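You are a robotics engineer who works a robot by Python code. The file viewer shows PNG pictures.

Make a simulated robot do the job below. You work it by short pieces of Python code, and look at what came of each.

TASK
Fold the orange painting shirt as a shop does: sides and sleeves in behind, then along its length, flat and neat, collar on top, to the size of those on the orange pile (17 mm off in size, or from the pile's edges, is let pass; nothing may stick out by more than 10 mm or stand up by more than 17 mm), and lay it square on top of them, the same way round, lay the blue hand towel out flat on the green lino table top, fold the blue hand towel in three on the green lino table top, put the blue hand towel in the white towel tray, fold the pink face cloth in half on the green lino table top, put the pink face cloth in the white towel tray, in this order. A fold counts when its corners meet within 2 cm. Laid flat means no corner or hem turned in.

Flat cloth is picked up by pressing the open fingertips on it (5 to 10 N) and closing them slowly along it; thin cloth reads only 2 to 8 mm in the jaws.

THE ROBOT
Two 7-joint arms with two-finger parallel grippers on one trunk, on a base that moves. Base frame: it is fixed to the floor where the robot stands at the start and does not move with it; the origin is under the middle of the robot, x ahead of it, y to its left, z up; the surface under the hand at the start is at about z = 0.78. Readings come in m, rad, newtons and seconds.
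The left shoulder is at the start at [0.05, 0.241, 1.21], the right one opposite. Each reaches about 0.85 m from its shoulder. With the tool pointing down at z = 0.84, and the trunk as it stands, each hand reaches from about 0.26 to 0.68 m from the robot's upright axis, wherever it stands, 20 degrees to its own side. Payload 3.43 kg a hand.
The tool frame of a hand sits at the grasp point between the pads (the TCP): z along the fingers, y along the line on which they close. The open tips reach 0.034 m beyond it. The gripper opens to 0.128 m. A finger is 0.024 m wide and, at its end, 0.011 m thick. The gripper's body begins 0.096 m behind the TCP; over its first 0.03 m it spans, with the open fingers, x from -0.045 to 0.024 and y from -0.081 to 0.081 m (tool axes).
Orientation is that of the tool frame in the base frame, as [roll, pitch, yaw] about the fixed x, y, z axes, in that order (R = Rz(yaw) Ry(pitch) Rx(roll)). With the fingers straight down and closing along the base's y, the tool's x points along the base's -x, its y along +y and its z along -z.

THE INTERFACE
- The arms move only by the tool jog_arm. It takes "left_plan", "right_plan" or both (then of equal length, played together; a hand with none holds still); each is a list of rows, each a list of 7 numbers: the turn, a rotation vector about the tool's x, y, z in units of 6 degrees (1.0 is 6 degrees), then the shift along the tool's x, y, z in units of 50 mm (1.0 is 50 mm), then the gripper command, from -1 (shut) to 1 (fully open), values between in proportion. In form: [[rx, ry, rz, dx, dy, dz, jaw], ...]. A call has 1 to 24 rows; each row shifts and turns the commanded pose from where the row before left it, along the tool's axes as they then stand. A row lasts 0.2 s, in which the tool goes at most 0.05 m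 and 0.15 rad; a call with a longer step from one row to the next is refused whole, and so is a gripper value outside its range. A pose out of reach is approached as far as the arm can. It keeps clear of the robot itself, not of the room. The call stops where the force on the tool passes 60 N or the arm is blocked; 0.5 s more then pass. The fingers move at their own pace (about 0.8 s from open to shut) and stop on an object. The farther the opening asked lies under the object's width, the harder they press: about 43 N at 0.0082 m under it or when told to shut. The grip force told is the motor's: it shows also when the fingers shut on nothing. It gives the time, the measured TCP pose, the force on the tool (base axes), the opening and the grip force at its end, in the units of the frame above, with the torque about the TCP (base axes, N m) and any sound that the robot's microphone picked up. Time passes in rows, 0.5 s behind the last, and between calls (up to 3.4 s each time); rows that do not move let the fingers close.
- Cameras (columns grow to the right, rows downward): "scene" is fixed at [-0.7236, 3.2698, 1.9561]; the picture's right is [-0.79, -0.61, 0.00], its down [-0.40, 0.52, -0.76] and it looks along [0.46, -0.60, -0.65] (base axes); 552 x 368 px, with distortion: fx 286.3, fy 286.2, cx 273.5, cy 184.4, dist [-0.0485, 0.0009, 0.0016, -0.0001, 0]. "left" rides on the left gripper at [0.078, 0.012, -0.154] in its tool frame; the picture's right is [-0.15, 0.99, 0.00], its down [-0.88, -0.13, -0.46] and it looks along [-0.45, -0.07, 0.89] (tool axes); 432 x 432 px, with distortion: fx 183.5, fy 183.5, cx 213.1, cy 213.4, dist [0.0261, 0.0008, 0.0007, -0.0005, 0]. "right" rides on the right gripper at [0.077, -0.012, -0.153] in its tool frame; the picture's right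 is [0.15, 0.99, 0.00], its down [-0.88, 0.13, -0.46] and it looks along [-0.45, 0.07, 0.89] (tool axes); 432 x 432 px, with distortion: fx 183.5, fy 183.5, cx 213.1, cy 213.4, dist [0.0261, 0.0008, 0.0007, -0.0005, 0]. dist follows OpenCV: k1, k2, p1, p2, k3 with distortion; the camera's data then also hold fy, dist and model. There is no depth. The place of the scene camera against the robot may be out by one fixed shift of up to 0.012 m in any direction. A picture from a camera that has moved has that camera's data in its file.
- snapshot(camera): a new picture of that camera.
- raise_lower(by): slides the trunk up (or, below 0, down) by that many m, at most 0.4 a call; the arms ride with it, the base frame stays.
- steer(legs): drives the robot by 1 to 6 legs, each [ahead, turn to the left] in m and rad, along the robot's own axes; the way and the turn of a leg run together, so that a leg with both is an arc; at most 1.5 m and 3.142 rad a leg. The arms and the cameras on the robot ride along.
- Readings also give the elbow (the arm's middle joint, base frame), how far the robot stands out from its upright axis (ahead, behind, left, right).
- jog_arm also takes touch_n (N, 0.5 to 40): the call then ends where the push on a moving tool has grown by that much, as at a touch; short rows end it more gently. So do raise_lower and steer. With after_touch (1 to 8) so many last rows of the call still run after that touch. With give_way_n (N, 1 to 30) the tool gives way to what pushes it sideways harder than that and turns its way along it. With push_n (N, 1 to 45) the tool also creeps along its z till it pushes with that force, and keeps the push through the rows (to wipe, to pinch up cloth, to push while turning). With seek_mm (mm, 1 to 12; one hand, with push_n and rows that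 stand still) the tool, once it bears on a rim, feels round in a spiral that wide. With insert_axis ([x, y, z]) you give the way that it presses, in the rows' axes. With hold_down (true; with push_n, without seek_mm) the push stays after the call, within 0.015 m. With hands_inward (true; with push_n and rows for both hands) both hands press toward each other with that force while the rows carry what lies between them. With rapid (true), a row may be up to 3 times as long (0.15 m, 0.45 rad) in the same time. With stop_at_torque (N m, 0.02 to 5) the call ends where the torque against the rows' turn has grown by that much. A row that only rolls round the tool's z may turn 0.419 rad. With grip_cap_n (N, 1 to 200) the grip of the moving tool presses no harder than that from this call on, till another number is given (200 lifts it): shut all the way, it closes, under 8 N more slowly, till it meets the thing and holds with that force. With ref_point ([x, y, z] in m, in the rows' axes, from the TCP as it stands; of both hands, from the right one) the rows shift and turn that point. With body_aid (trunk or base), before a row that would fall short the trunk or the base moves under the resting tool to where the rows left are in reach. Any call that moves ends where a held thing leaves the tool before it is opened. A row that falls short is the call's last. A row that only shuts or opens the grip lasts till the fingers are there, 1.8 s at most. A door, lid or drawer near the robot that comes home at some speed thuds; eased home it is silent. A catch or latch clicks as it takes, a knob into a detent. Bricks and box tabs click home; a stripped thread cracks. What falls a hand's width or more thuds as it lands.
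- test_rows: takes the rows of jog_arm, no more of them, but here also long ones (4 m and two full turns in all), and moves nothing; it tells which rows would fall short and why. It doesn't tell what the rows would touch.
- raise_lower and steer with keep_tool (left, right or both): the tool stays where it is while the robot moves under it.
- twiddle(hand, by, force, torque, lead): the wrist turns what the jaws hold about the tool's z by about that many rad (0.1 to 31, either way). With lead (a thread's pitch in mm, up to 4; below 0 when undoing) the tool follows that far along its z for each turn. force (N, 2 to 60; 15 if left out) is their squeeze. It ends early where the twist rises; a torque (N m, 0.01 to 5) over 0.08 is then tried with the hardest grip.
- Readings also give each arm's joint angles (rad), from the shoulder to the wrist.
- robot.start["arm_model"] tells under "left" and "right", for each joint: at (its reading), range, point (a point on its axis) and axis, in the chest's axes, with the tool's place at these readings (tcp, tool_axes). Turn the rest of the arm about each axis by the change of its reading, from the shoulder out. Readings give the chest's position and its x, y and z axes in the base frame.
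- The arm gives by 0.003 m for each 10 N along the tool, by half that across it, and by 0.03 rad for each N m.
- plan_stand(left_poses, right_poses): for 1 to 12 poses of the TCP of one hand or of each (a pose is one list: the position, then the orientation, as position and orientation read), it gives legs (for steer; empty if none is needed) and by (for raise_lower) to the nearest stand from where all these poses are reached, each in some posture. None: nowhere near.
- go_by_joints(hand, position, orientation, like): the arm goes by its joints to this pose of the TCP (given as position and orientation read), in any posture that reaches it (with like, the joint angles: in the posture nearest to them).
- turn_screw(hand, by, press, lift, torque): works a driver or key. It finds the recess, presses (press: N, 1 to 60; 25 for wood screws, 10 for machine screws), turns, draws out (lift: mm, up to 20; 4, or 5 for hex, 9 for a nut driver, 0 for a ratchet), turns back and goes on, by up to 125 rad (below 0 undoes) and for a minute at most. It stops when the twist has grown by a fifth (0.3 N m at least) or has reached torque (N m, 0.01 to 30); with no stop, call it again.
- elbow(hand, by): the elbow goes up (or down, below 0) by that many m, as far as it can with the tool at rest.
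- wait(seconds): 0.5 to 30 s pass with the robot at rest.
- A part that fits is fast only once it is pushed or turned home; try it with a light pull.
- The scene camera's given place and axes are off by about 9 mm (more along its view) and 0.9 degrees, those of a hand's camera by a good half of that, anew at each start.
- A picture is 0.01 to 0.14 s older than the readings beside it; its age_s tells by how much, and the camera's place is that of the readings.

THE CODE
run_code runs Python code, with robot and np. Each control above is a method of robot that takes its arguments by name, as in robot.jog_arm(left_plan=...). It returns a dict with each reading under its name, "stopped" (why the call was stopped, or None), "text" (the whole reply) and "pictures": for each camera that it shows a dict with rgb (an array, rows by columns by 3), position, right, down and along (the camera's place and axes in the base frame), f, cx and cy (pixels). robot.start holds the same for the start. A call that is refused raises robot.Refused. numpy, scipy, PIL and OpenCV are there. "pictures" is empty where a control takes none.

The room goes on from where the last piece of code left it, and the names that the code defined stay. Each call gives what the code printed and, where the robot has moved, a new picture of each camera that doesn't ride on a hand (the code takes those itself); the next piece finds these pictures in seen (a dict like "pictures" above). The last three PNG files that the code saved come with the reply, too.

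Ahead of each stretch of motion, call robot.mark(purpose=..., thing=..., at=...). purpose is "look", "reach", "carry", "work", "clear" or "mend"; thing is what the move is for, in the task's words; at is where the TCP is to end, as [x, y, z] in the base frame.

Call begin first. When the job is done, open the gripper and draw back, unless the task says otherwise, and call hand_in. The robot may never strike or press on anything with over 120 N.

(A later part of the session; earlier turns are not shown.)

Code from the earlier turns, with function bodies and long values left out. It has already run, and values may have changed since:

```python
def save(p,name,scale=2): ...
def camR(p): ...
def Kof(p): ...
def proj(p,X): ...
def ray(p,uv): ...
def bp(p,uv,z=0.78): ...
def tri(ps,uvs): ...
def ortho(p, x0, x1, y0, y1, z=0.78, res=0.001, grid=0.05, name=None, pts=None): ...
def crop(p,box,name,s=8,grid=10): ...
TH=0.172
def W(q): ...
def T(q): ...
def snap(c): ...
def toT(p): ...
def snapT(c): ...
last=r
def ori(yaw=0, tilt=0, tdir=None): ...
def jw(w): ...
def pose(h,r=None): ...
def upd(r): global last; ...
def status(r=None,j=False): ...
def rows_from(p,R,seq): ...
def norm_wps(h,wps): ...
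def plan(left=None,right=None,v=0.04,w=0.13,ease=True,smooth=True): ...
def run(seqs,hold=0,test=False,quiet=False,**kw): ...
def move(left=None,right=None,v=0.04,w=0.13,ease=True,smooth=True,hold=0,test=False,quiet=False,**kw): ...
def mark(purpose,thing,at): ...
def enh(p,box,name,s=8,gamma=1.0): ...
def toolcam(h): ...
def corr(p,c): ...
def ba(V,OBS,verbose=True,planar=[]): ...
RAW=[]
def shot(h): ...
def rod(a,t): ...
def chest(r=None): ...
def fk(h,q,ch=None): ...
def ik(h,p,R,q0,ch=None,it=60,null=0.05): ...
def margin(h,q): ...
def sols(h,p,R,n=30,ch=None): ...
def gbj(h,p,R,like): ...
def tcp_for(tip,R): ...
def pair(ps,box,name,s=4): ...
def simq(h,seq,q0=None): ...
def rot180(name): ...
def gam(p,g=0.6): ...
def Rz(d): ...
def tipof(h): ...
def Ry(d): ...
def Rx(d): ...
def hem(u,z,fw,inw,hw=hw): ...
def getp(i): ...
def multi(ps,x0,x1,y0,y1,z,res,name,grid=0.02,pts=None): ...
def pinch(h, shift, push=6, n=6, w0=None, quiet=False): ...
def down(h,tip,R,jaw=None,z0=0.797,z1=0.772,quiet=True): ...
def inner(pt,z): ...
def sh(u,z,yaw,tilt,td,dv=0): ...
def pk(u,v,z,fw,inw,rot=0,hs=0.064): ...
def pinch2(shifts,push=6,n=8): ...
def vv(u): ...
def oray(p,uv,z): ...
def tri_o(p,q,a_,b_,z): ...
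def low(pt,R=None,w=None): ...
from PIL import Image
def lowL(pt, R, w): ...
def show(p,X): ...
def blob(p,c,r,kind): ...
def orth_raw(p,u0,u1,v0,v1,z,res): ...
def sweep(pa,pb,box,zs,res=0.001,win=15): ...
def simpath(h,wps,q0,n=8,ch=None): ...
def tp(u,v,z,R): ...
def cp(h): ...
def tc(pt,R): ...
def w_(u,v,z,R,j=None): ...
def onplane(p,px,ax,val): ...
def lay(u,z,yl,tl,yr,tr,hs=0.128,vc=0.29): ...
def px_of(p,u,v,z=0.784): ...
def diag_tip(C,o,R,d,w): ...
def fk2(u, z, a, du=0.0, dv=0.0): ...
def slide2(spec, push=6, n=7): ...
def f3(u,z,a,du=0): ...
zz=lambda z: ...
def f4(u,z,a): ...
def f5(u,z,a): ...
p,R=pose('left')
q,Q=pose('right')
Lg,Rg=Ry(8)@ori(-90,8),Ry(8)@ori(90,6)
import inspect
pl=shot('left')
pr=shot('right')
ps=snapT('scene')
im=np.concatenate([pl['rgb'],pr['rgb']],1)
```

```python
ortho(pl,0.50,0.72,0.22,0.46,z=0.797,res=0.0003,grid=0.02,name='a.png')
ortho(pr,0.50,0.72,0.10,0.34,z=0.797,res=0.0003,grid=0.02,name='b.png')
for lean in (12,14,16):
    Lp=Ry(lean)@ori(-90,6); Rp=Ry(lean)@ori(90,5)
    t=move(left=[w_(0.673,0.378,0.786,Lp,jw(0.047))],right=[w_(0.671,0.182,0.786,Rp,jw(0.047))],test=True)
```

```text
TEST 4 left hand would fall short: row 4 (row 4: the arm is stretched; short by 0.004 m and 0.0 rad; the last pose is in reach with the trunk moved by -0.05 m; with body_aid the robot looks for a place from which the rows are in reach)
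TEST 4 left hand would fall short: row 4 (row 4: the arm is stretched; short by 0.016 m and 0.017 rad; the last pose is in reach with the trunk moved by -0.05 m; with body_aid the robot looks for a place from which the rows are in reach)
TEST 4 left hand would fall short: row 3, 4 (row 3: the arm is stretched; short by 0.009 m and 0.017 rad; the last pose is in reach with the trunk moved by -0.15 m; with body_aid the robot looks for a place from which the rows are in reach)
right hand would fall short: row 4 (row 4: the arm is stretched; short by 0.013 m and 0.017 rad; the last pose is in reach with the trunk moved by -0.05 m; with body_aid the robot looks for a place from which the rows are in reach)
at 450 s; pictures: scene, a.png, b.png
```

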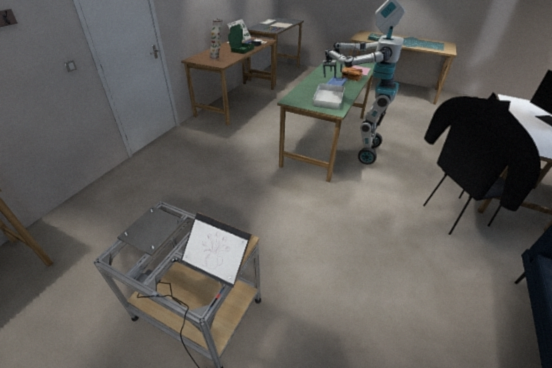

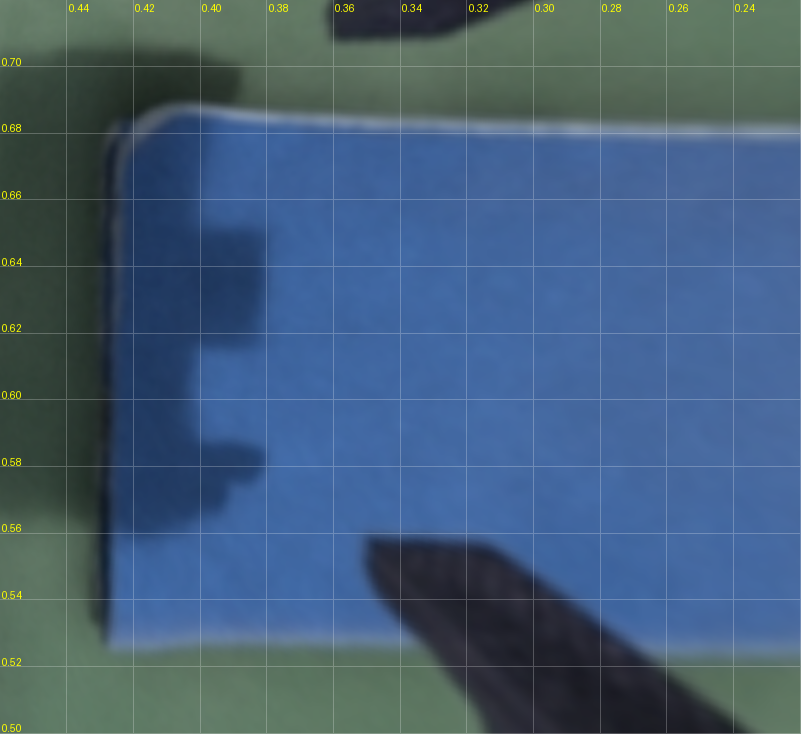

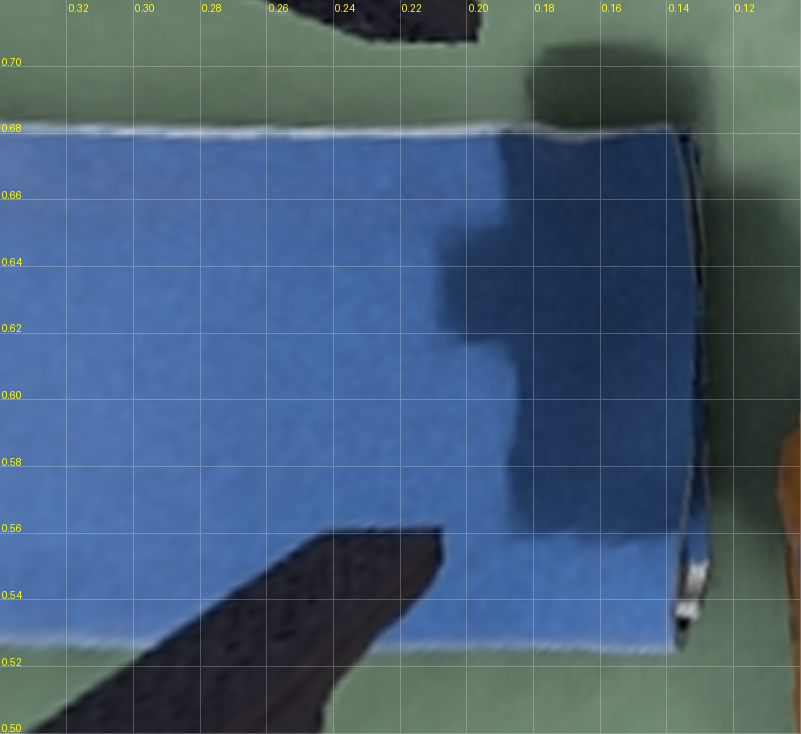

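```python
for lean,dz in ((14,0.07),(14,0.09),(13,0.08)):
    Lp=Ry(lean)@ori(-90,6); Rp=Ry(lean)@ori(90,5)
    t=move(left=[w_(0.675,0.378,0.786+dz,Lp,jw(0.047))],right=[w_(0.672,0.182,0.786+dz,Rp,jw(0.047))],test=True)
c=proj(pl,np.array([[0.68,0.42,0.797]]))[0]; print(c)
crop(pl,(int(c[0])-40,int(c[1])-25,int(c[0])+25,int(c[1])+30),'a.png',s=14,grid=0)
c=proj(pr,np.array([[0.68,0.42,0.797]]))[0]; print(c)
```

```text
TEST 1 every row is in reach
TEST 1 every row is in reach
TEST 1 every row is in reach
[231.28033004 141.0417069 ]
[180.51701089 277.30011901]
at 450 s; pictures: scene, a.png
```

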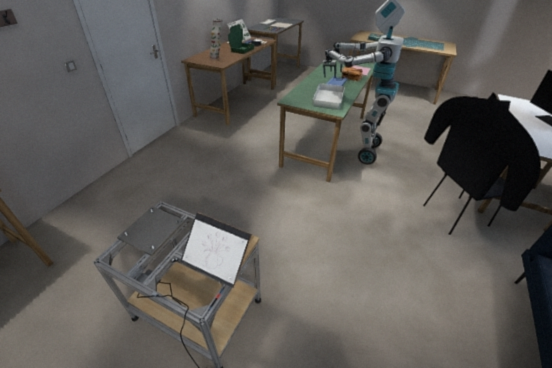

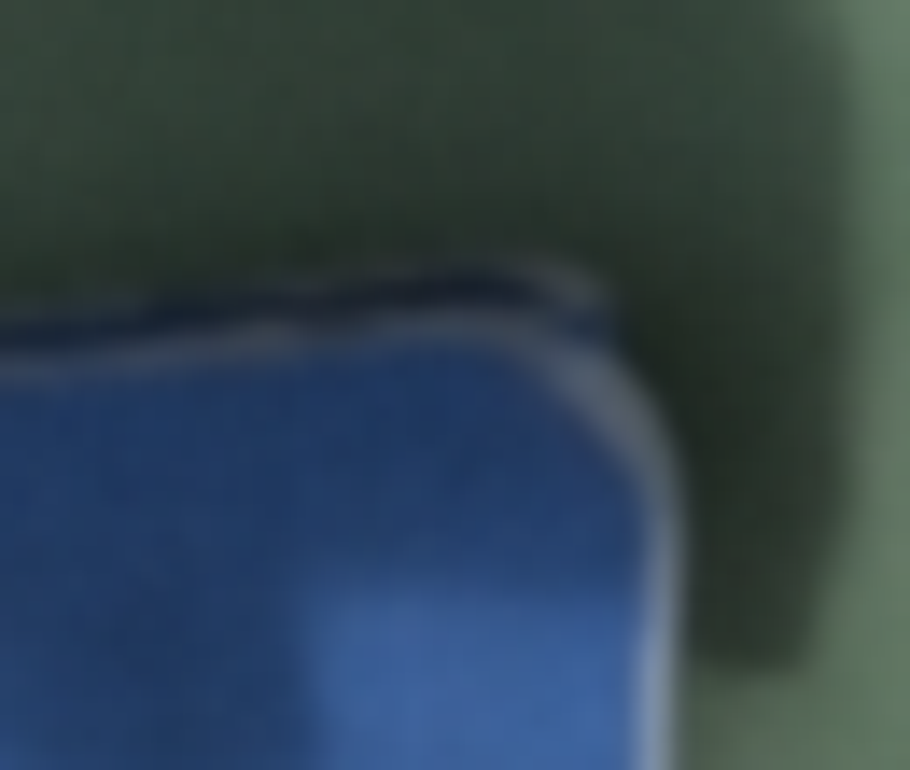

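```python
Lp=Ry(14)@ori(-90,6); Rp=Ry(14)@ori(90,5)
mark('reach','blue hand towel',tc([0.675,0.378,0.786],Lp))
r=move(left=[w_(0.675,0.378,0.882,Lp,jw(0.047))],right=[w_(0.672,0.182,0.882,Rp,jw(0.047))],hold=1)
r=upd(robot.raise_lower(by=-0.07)); status(r)
print(cp('left'),cp('right'))
pl2=shot('left'); pr2=shot('right')
im=np.concatenate([pl2['rgb'],pr2['rgb']],1); Image.fromarray(im).resize((1728,864),Image.BICUBIC).save('a.png')
ortho(pl2,0.50,0.72,0.28,0.46,z=0.797,res=0.0003,grid=0.02,name='b.png')
ortho(pr2,0.50,0.72,0.10,0.28,z=0.797,res=0.0003,grid=0.02,name='c.png')
```

```text
left p [0.6821 0.3737 0.9106] z [-0.24 -0.1  -0.97] y [ 0.97 -0.   -0.24] F [ 1.8 -1.7 -0.9] w 0.0471 f 0.0 
right p [0.6792 0.1873 0.9109] z [-0.24  0.09 -0.97] y [-0.97 -0.    0.24] F [-0.8 -0.9 -0.8] w 0.0465 f 0.1 
t 450.9 stopped None chest [0.105 0.276 1.214]
  | left joints allow a turn about the tool's z of: [1.745, -4.189] | right joints allow a turn about the tool's z of: [4.014, -1.92]
left p [0.6823 0.374  0.842 ] z [-0.24 -0.1  -0.97] y [ 0.97 -0.   -0.24] F [ 1.7 -1.   1. ] w 0.0471 f 0.1 
right p [0.6792 0.1866 0.8421] z [-0.24  0.09 -0.97] y [-0.97 -0.    0.24] F [ 2.7 -0.4 -0.3] w 0.0465 f 0.0 
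t 452.5 stopped None chest [0.105 0.276 1.146]
[0.67522473 0.37806434 0.81329514] [0.67210439 0.18222722 0.8134474 ]
at 452 s; pictures: scene, a.png, b.png, c.png
```

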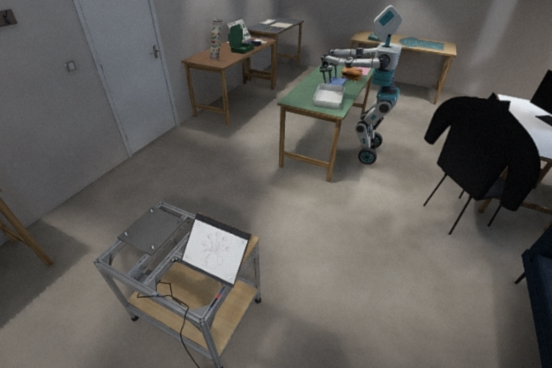

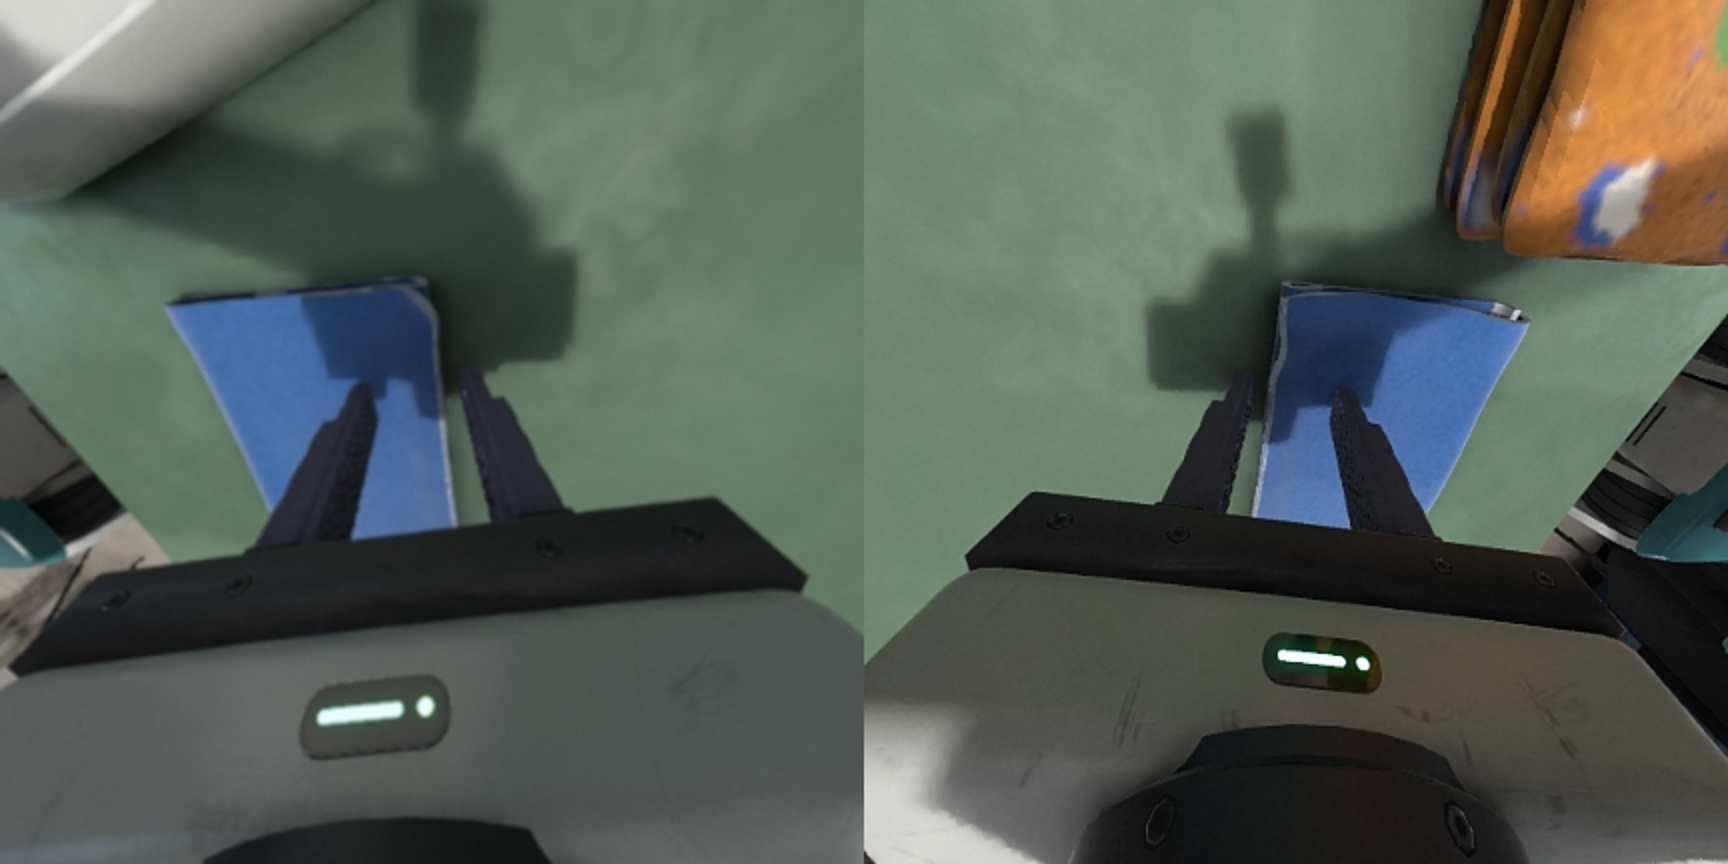

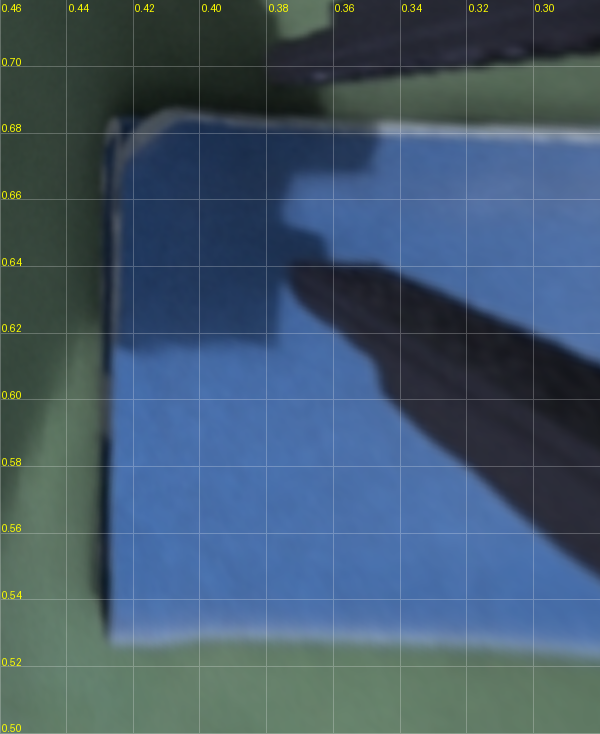

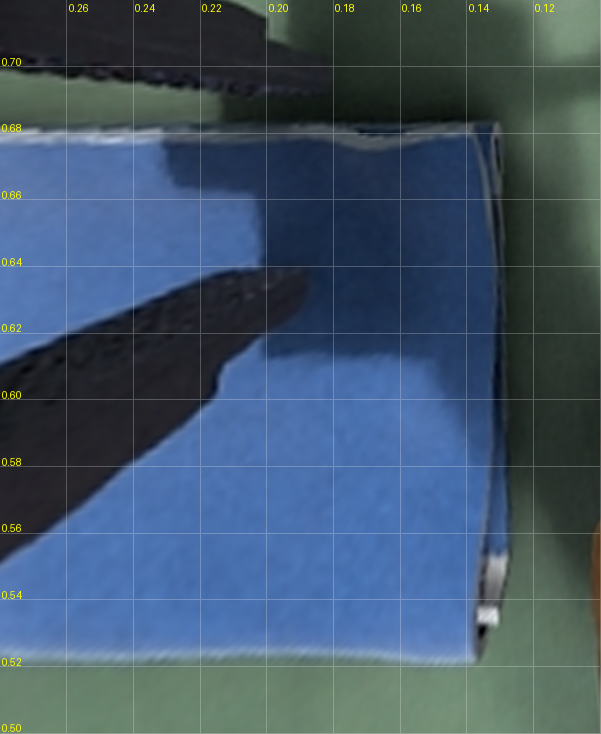

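```python
r=move(left=[w_(0.675,0.378,0.787,Lp)],right=[w_(0.672,0.182,0.787,Rp)],v=0.005,touch_n=5)
print(cp('left'),cp('right'))
r=pinch2({'left':[-0.019,0,0],'right':[-0.019,0,0]},push=6,n=9)
print(cp('left'),cp('right'))
pl3=shot('left'); pr3=shot('right')
im=np.concatenate([pl3['rgb'][100:280,60:300],pr3['rgb'][100:280,130:370]],1); Image.fromarray(im).resize((1920,720),Image.BICUBIC).save('a.png')
```

```text
left p [0.6817 0.3738 0.8223] z [-0.24 -0.1  -0.96] y [ 0.97 -0.   -0.25] F [-1.8  1.4  2.6] w 0.0469 f 0.0 
right p [0.6787 0.1872 0.8225] z [-0.24  0.09 -0.97] y [-0.97 -0.    0.24] F [-2.   2.   1.7] w 0.0464 f 0.0 
t 454.4 stopped stopped in row 7 (right hand): the force on the tool changed by as much as was asked; the commanded pose now lies on the row's line, as far along as the tool got chest [0.104 0.276 1.143]
  | left joints allow a turn about the tool's z of: [1.745, -4.363] | right joints allow a turn about the tool's z of: [4.014, -1.92] | stopped in row 7 (right hand): the force on the tool changed by as much as was asked; the commanded pose now lies on the row's line, as far along as the tool got
[0.67448515 0.37779736 0.79363603] [0.67159882 0.18282253 0.7938474 ]
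left p [0.6626 0.372  0.8211] z [-0.24 -0.11 -0.96] y [ 0.97 -0.01 -0.24] F [0.  0.2 6. ] w 0.0087 f 14.4 
right p [0.6603 0.1882 0.8221] z [-0.24  0.09 -0.97] y [-0.97 -0.01  0.24] F [1.5 0.1 5.4] w 0.0081 f 17.6 
t 457.3 stopped None chest [0.104 0.276 1.143]
  | left joints allow a turn about the tool's z of: [1.92, -4.014] | right joints allow a turn about the tool's z of: [4.014, -1.92]
[0.65548675 0.37570197 0.79237878] [0.65330844 0.18374179 0.7934474 ]
at 457 s; pictures: scene, a.png
```

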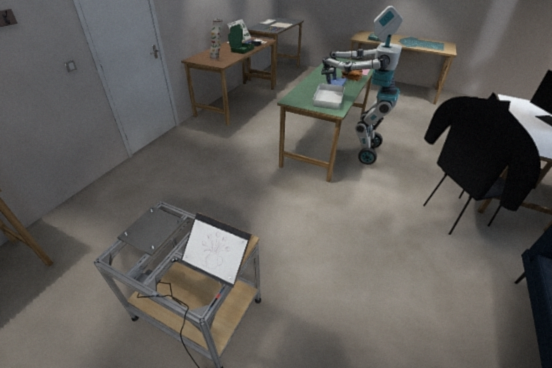

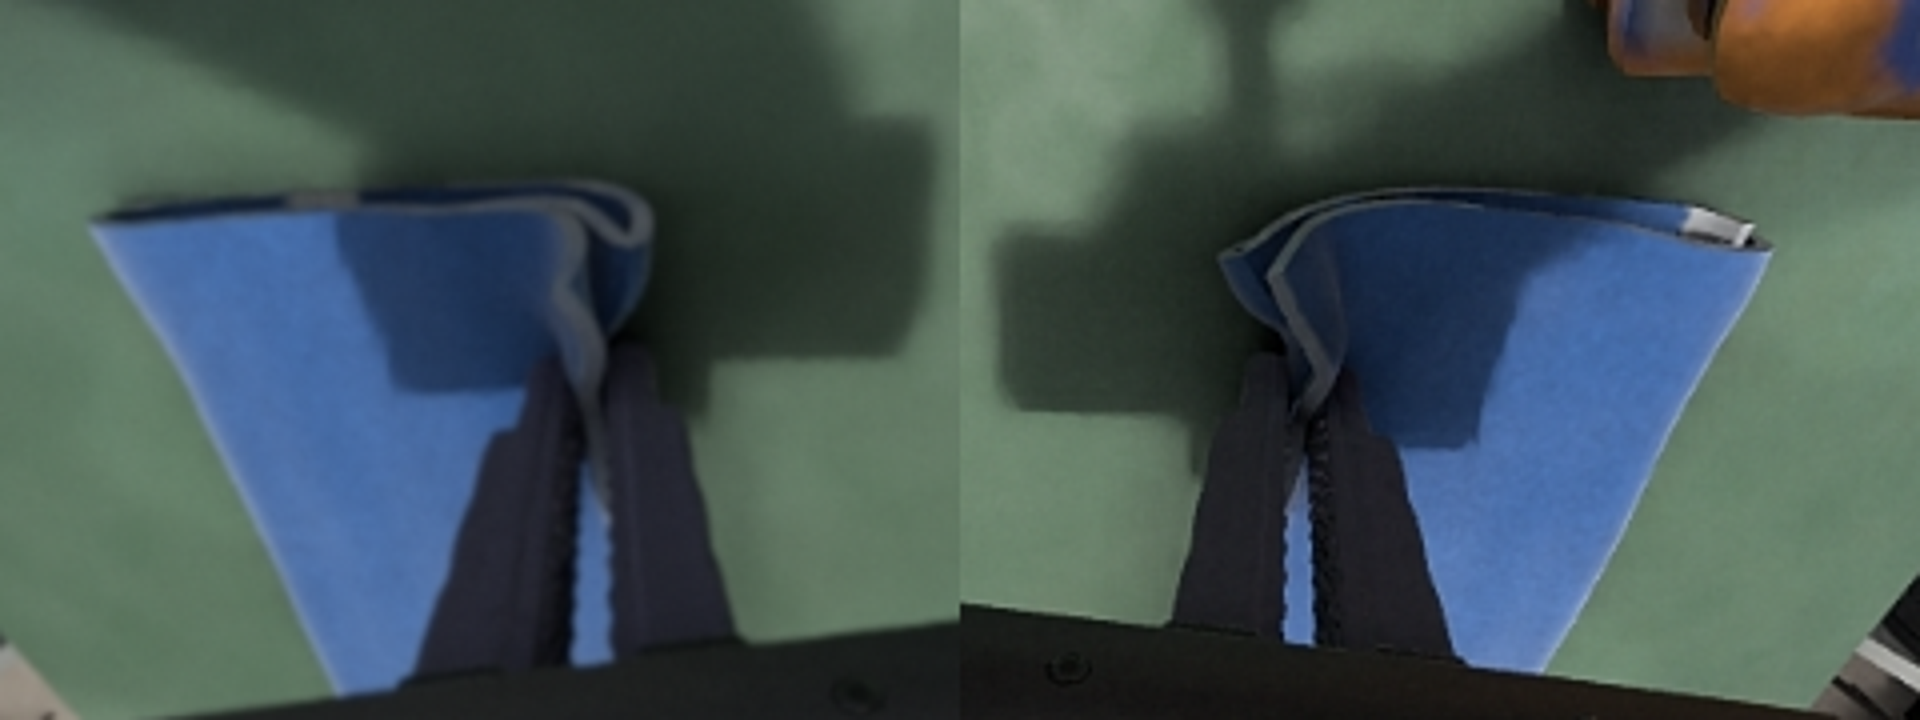

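```python
mark('carry','blue hand towel',[0.60,0.71,0.83])
Lc=Ry(6)@ori(-90,6); Rc=Ry(6)@ori(90,5)
r=move(left=[w_(0.648,0.376,0.82,Lp),w_(0.622,0.376,0.865,Ry(10)@ori(-90,6))],right=[w_(0.646,0.1835,0.82,Rp),w_(0.620,0.1835,0.865,Ry(10)@ori(90,5))],v=0.025)
pl4=shot('left'); pr4=shot('right')
im=np.concatenate([pl4['rgb'][100:280,60:300],pr4['rgb'][100:280,130:370]],1); Image.fromarray(im).resize((1920,720),Image.BICUBIC).save('a.png')
```

```text
left p [0.627  0.3729 0.8907] z [-0.18 -0.1  -0.98] y [ 0.98  0.01 -0.18] F [ 0.2  1.7 -0.8] w 0.0075 f 10.3 
right p [0.6247 0.1874 0.8912] z [-0.18  0.09 -0.98] y [-0.98  0.    0.18] F [-0.2 -1.  -0.9] w 0.0075 f 14.9 
t 458.7 stopped None chest [0.105 0.276 1.144]
  | left joints allow a turn about the tool's z of: [2.269, -3.665] | right joints allow a turn about the tool's z of: [3.665, -2.269]
at 459 s; pictures: scene, a.png
```

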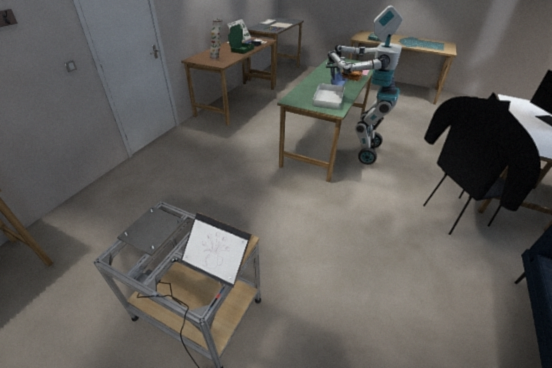

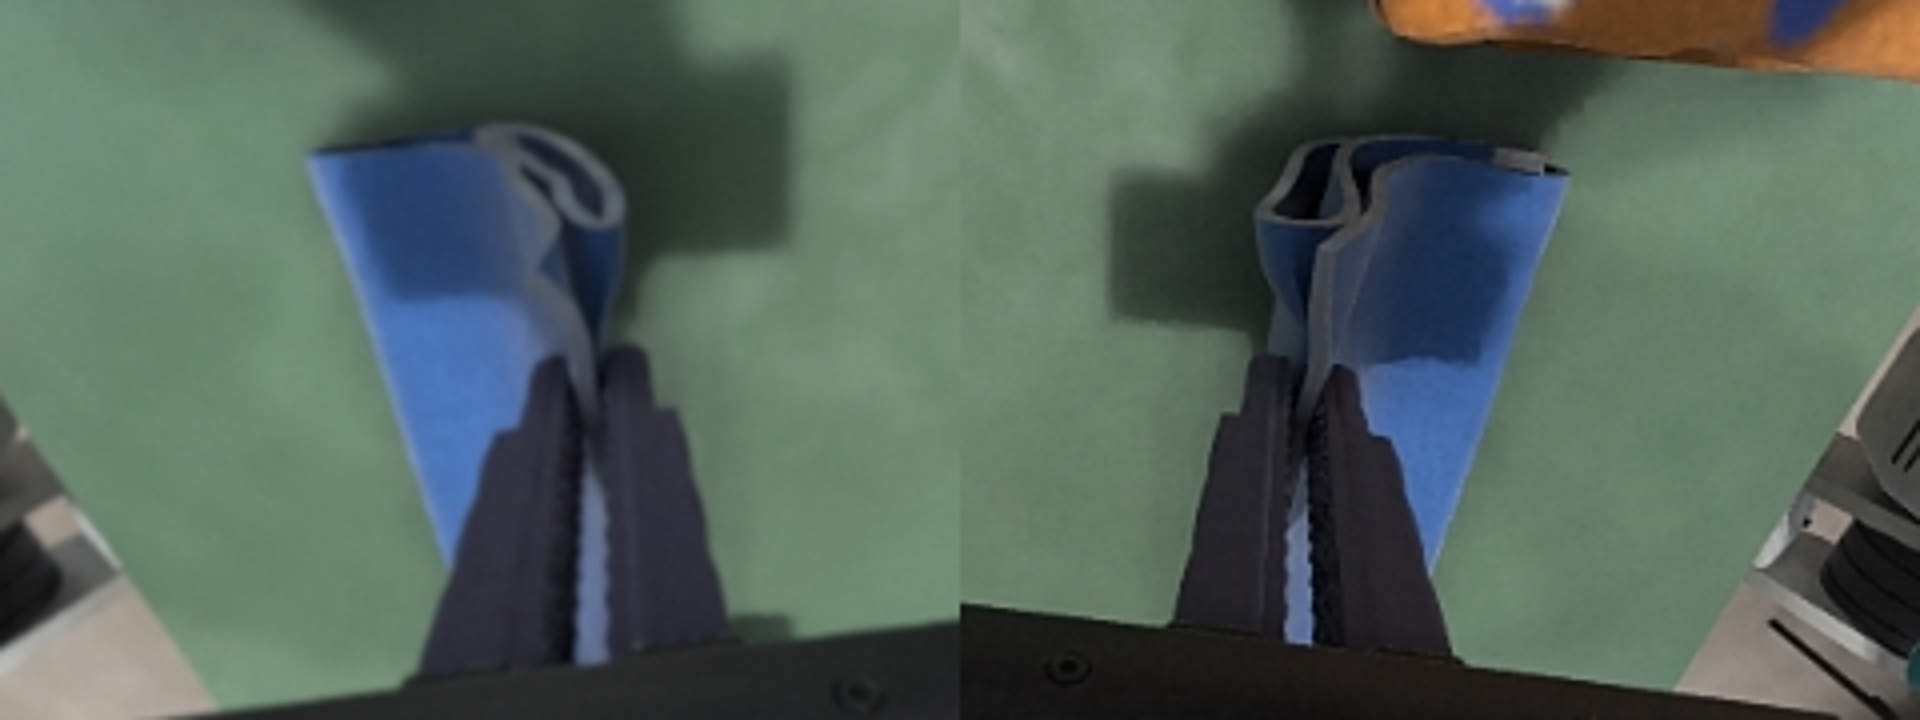

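```python
kw=dict(left=[w_(0.592,0.376,0.915,Lc),w_(0.575,0.376,0.975,Lc)],right=[w_(0.590,0.1835,0.915,Rc),w_(0.573,0.1835,0.975,Rc)],v=0.03)
t=move(test=True,**kw)
if 'short' not in t['text']:
    r=move(**kw)
    r=upd(robot.raise_lower(by=0.07)); status(r)
pl5=shot('left'); pr5=shot('right'); ps5=snapT('scene')
im=np.concatenate([pl5['rgb'],pr5['rgb']],1); Image.fromarray(im).resize((1728,864),Image.BICUBIC).save('a.png')
crop(ps5,(295,30,400,120),'b.png',s=10,grid=0)
ortho(pl5,0.33,0.80,0.40,1.0,z=0.86,res=0.0006,grid=0.05,name='c.png')
print(cp('left'),cp('right'))
```

```text
TEST 6 every row is in reach
left p [0.5774 0.3708 1.0044] z [-0.1  -0.1  -0.99] y [ 0.99 -0.   -0.1 ] F [-1.   2.9 -1.1] w 0.0075 f 10.3 
right p [0.5767 0.1876 1.0036] z [-0.11  0.09 -0.99] y [-0.99  0.    0.11] F [-1.7  1.8 -0.8] w 0.0075 f 14.9 
t 460.6 stopped None chest [0.105 0.276 1.149]
  | left joints allow a turn about the tool's z of: [2.443, -3.491] | right joints allow a turn about the tool's z of: [3.491, -2.443]
left p [0.5778 0.3715 1.073 ] z [-0.11 -0.1  -0.99] y [ 0.99 -0.   -0.11] F [-0.8 -0.2 -0.3] w 0.0075 f 10.1 
right p [0.5763 0.188  1.0726] z [-0.11  0.09 -0.99] y [-0.99  0.    0.11] F [-0.6  0.3 -0.5] w 0.0074 f 14.8 
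t 462.2 stopped None chest [0.105 0.276 1.215]
[0.57468468 0.37551631 1.04360574] [0.57309444 0.18360819 1.04327162]
at 463 s; pictures: scene, a.png, b.png, c.png
```

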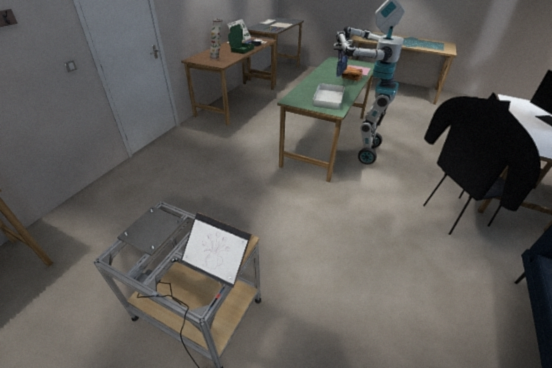

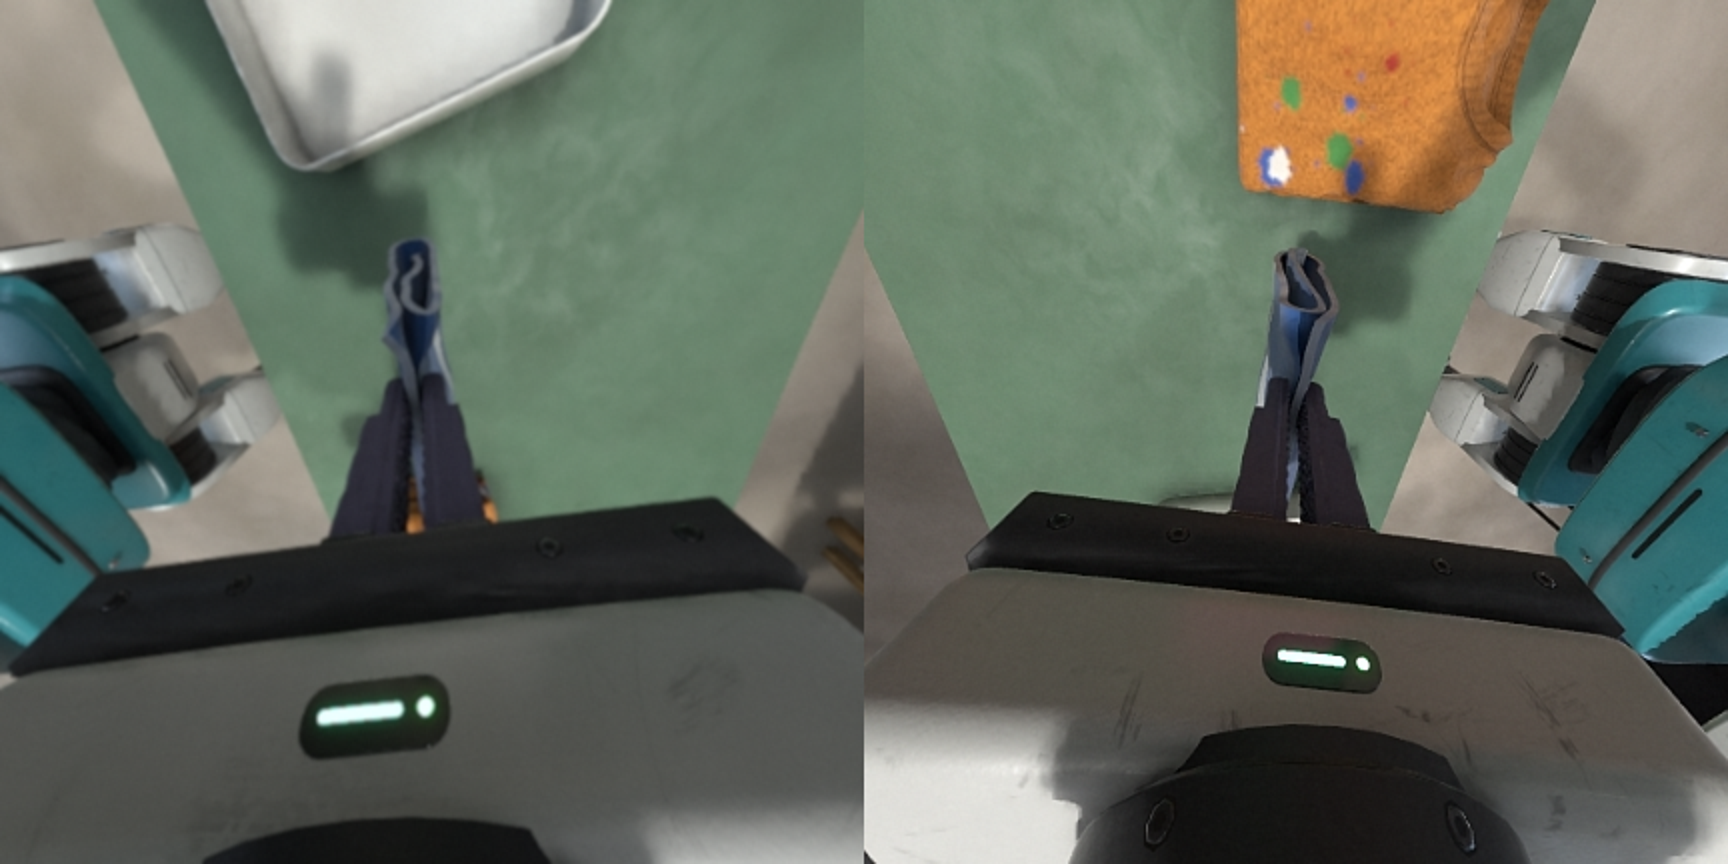

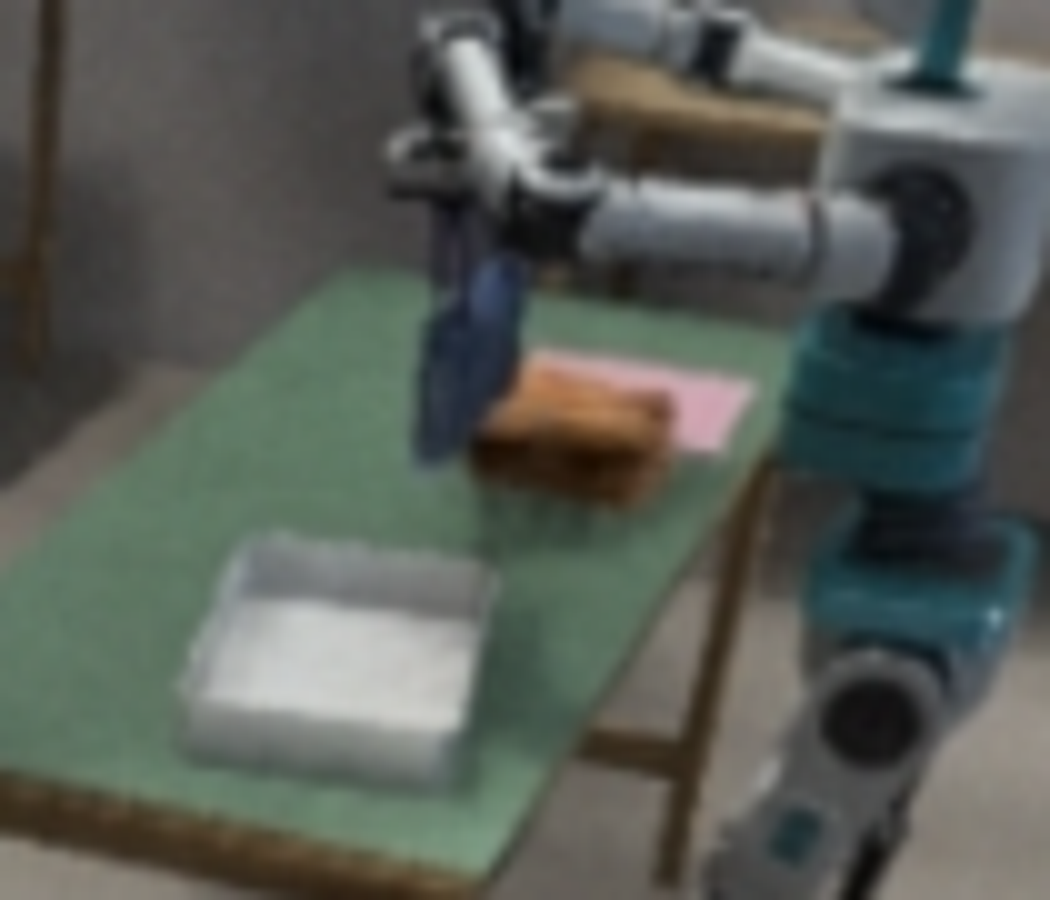

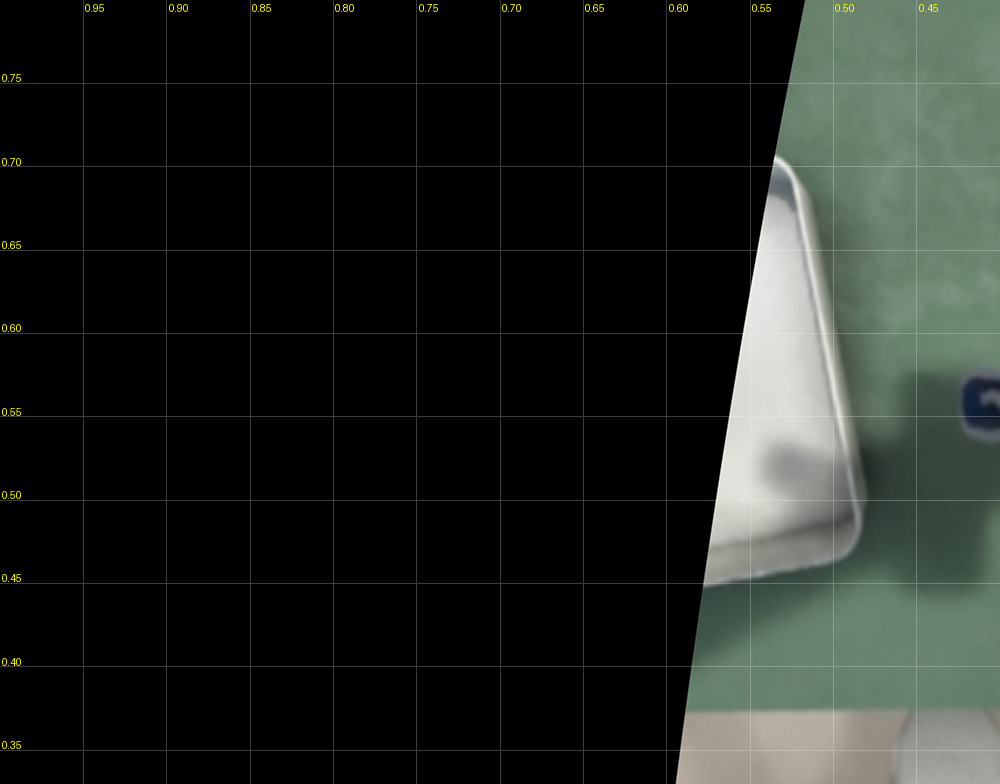

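```python
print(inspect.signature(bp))
for px,z in (((95,113),0.42),((95,113),0.5),((0,127),0.62),((0,127),0.7),((0,140),0.78),((60,115),0.5)):
    print(px,z,bp(pl5,px,z))
for px,z in (((367,156),0.11),((376,141),0.11),((383,101),0.68),((366,128),0.40)):
    print('scene',px,z,bp(ps5,px,z))
# chair/jacket position
for px,z in (((424,205),0.0),((450,234),0.0),((430,135),0.65),((452,120),0.9),((455,110),1.0)):
    print('chair',px,z,bp(ps5,px,z))
ortho(pl5,-0.1,0.5,0.0,0.65,z=0.68,res=0.001,grid=0.05,name='a.png')
ortho(pl5,-0.1,0.5,0.0,0.65,z=0.45,res=0.001,grid=0.05,name='b.png')
```

```text
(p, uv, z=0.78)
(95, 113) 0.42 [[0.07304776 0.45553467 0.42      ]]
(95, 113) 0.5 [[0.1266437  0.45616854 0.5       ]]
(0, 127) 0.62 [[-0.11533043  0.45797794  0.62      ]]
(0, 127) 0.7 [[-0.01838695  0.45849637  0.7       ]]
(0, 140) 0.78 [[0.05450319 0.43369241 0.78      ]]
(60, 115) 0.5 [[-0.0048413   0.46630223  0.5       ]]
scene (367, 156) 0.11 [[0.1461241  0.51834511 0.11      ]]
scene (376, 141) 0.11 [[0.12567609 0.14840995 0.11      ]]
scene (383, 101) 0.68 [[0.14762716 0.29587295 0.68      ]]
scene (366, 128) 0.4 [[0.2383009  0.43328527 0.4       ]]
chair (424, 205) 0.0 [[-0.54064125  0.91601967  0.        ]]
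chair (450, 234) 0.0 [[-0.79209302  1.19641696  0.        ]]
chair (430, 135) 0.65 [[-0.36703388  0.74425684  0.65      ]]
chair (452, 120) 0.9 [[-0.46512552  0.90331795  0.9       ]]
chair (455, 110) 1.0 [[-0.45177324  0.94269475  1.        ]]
at 463 s; pictures: a.png, b.png
```

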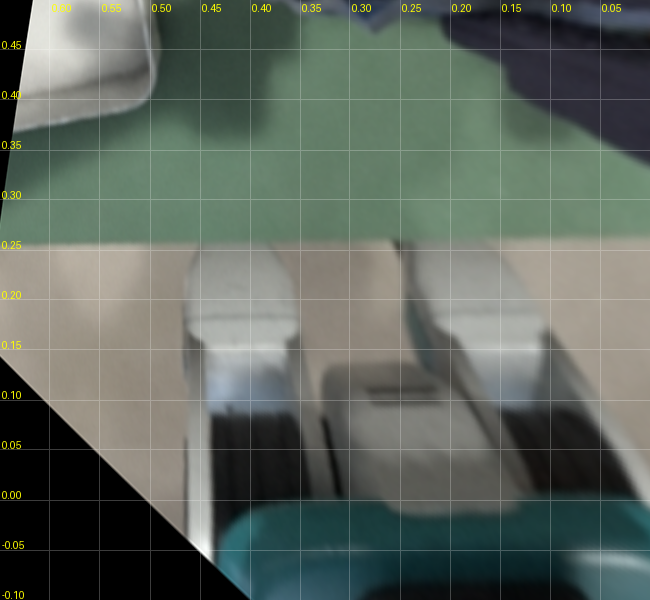

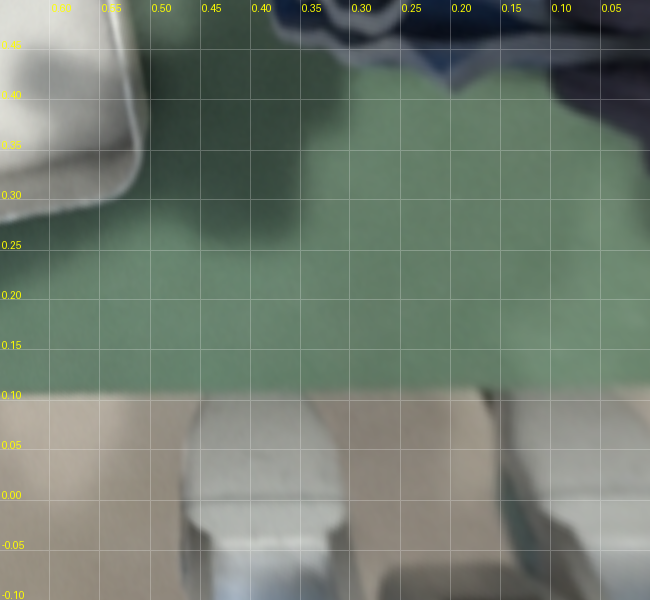

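```python
def basepose():
    x=last['robot x, y, heading'] if 'robot x, y, heading' in last else None
    p=T([x[0],x[1],0]); return np.array([p[0],p[1],x[2]-TH])
print([k for k in last.keys()])
def simlegs(s,legs):
    s=np.array(s,float)
    for a,t in legs:
        if abs(t)<1e-6: s[:2]+=a*np.array([np.cos(s[2]),np.sin(s[2])])
        else:
            R_=a/t; s[:2]+=R_*np.array([np.sin(s[2]+t)-np.sin(s[2]),-np.cos(s[2]+t)+np.cos(s[2])]); s[2]+=t
        print('   ',s.round(3))
    return s
try:
    b0=basepose(); print(b0)
    simlegs(b0,[[-0.09,1.48],[0.396,0],[0,-1.32]])
except Exception as e: print(e)
```

```text
['stopped', 'text', 'time_s', 'left_position', 'left_orientation', 'left_ft_force', 'left_torque', 'left_gripper_width', 'left_finger_force', 'left_joint angles', 'left_elbow', 'right_position', 'right_orientation', 'right_ft_force', 'right_torque', 'right_gripper_width', 'right_finger_force', 'right_joint angles', 'right_elbow', 'trunk travel left (down, up)', 'robot x, y, heading', 'stands out', 'chest position', 'chest axes', 'pictures']
[0.10536503 0.27583657 0.018     ]
    [0.046 0.219 1.498]
    [0.075 0.614 1.498]
    [0.075 0.614 0.178]
at 463 s; pictures: none, as the robot has not moved
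```

```python
mark('carry','blue hand towel',[0.535,0.70,1.07])
r=upd(robot.steer(legs=[[-0.09,1.48],[0.396,0],[0,-1.32]])); status(r); print(basepose())
pl6=shot('left'); pr6=shot('right'); ps6=snapT('scene')
im=np.concatenate([pl6['rgb'],pr6['rgb']],1); Image.fromarray(im).resize((1728,864),Image.BICUBIC).save('a.png')
ortho(pl6,0.33,0.80,0.40,1.0,z=0.86,res=0.0006,grid=0.05,name='b.png')
ortho(pr6,0.33,0.80,0.40,1.0,z=0.86,res=0.0006,grid=0.05,name='c.png')
print(cp('left'),cp('right'))
```

```text
left p [0.513  0.8013 1.0742] z [-0.08 -0.12 -0.99] y [ 0.98  0.19 -0.1 ] F [-1.2  1.8 -1.8] w 0.0073 f 9.4 
right p [0.5468 0.6219 1.0734] z [-0.12  0.06 -0.99] y [-0.98 -0.19  0.1 ] F [-1.6 -1.  -2.9] w 0.0072 f 13.7 
t 473.0 stopped None chest [0.067 0.616 1.215]
[0.06723994 0.62136019 0.217     ]
[0.50924612 0.80462344 1.04479161] [0.5446522  0.61688751 1.04406832]
at 473 s; pictures: scene, a.png, b.png, c.png
```

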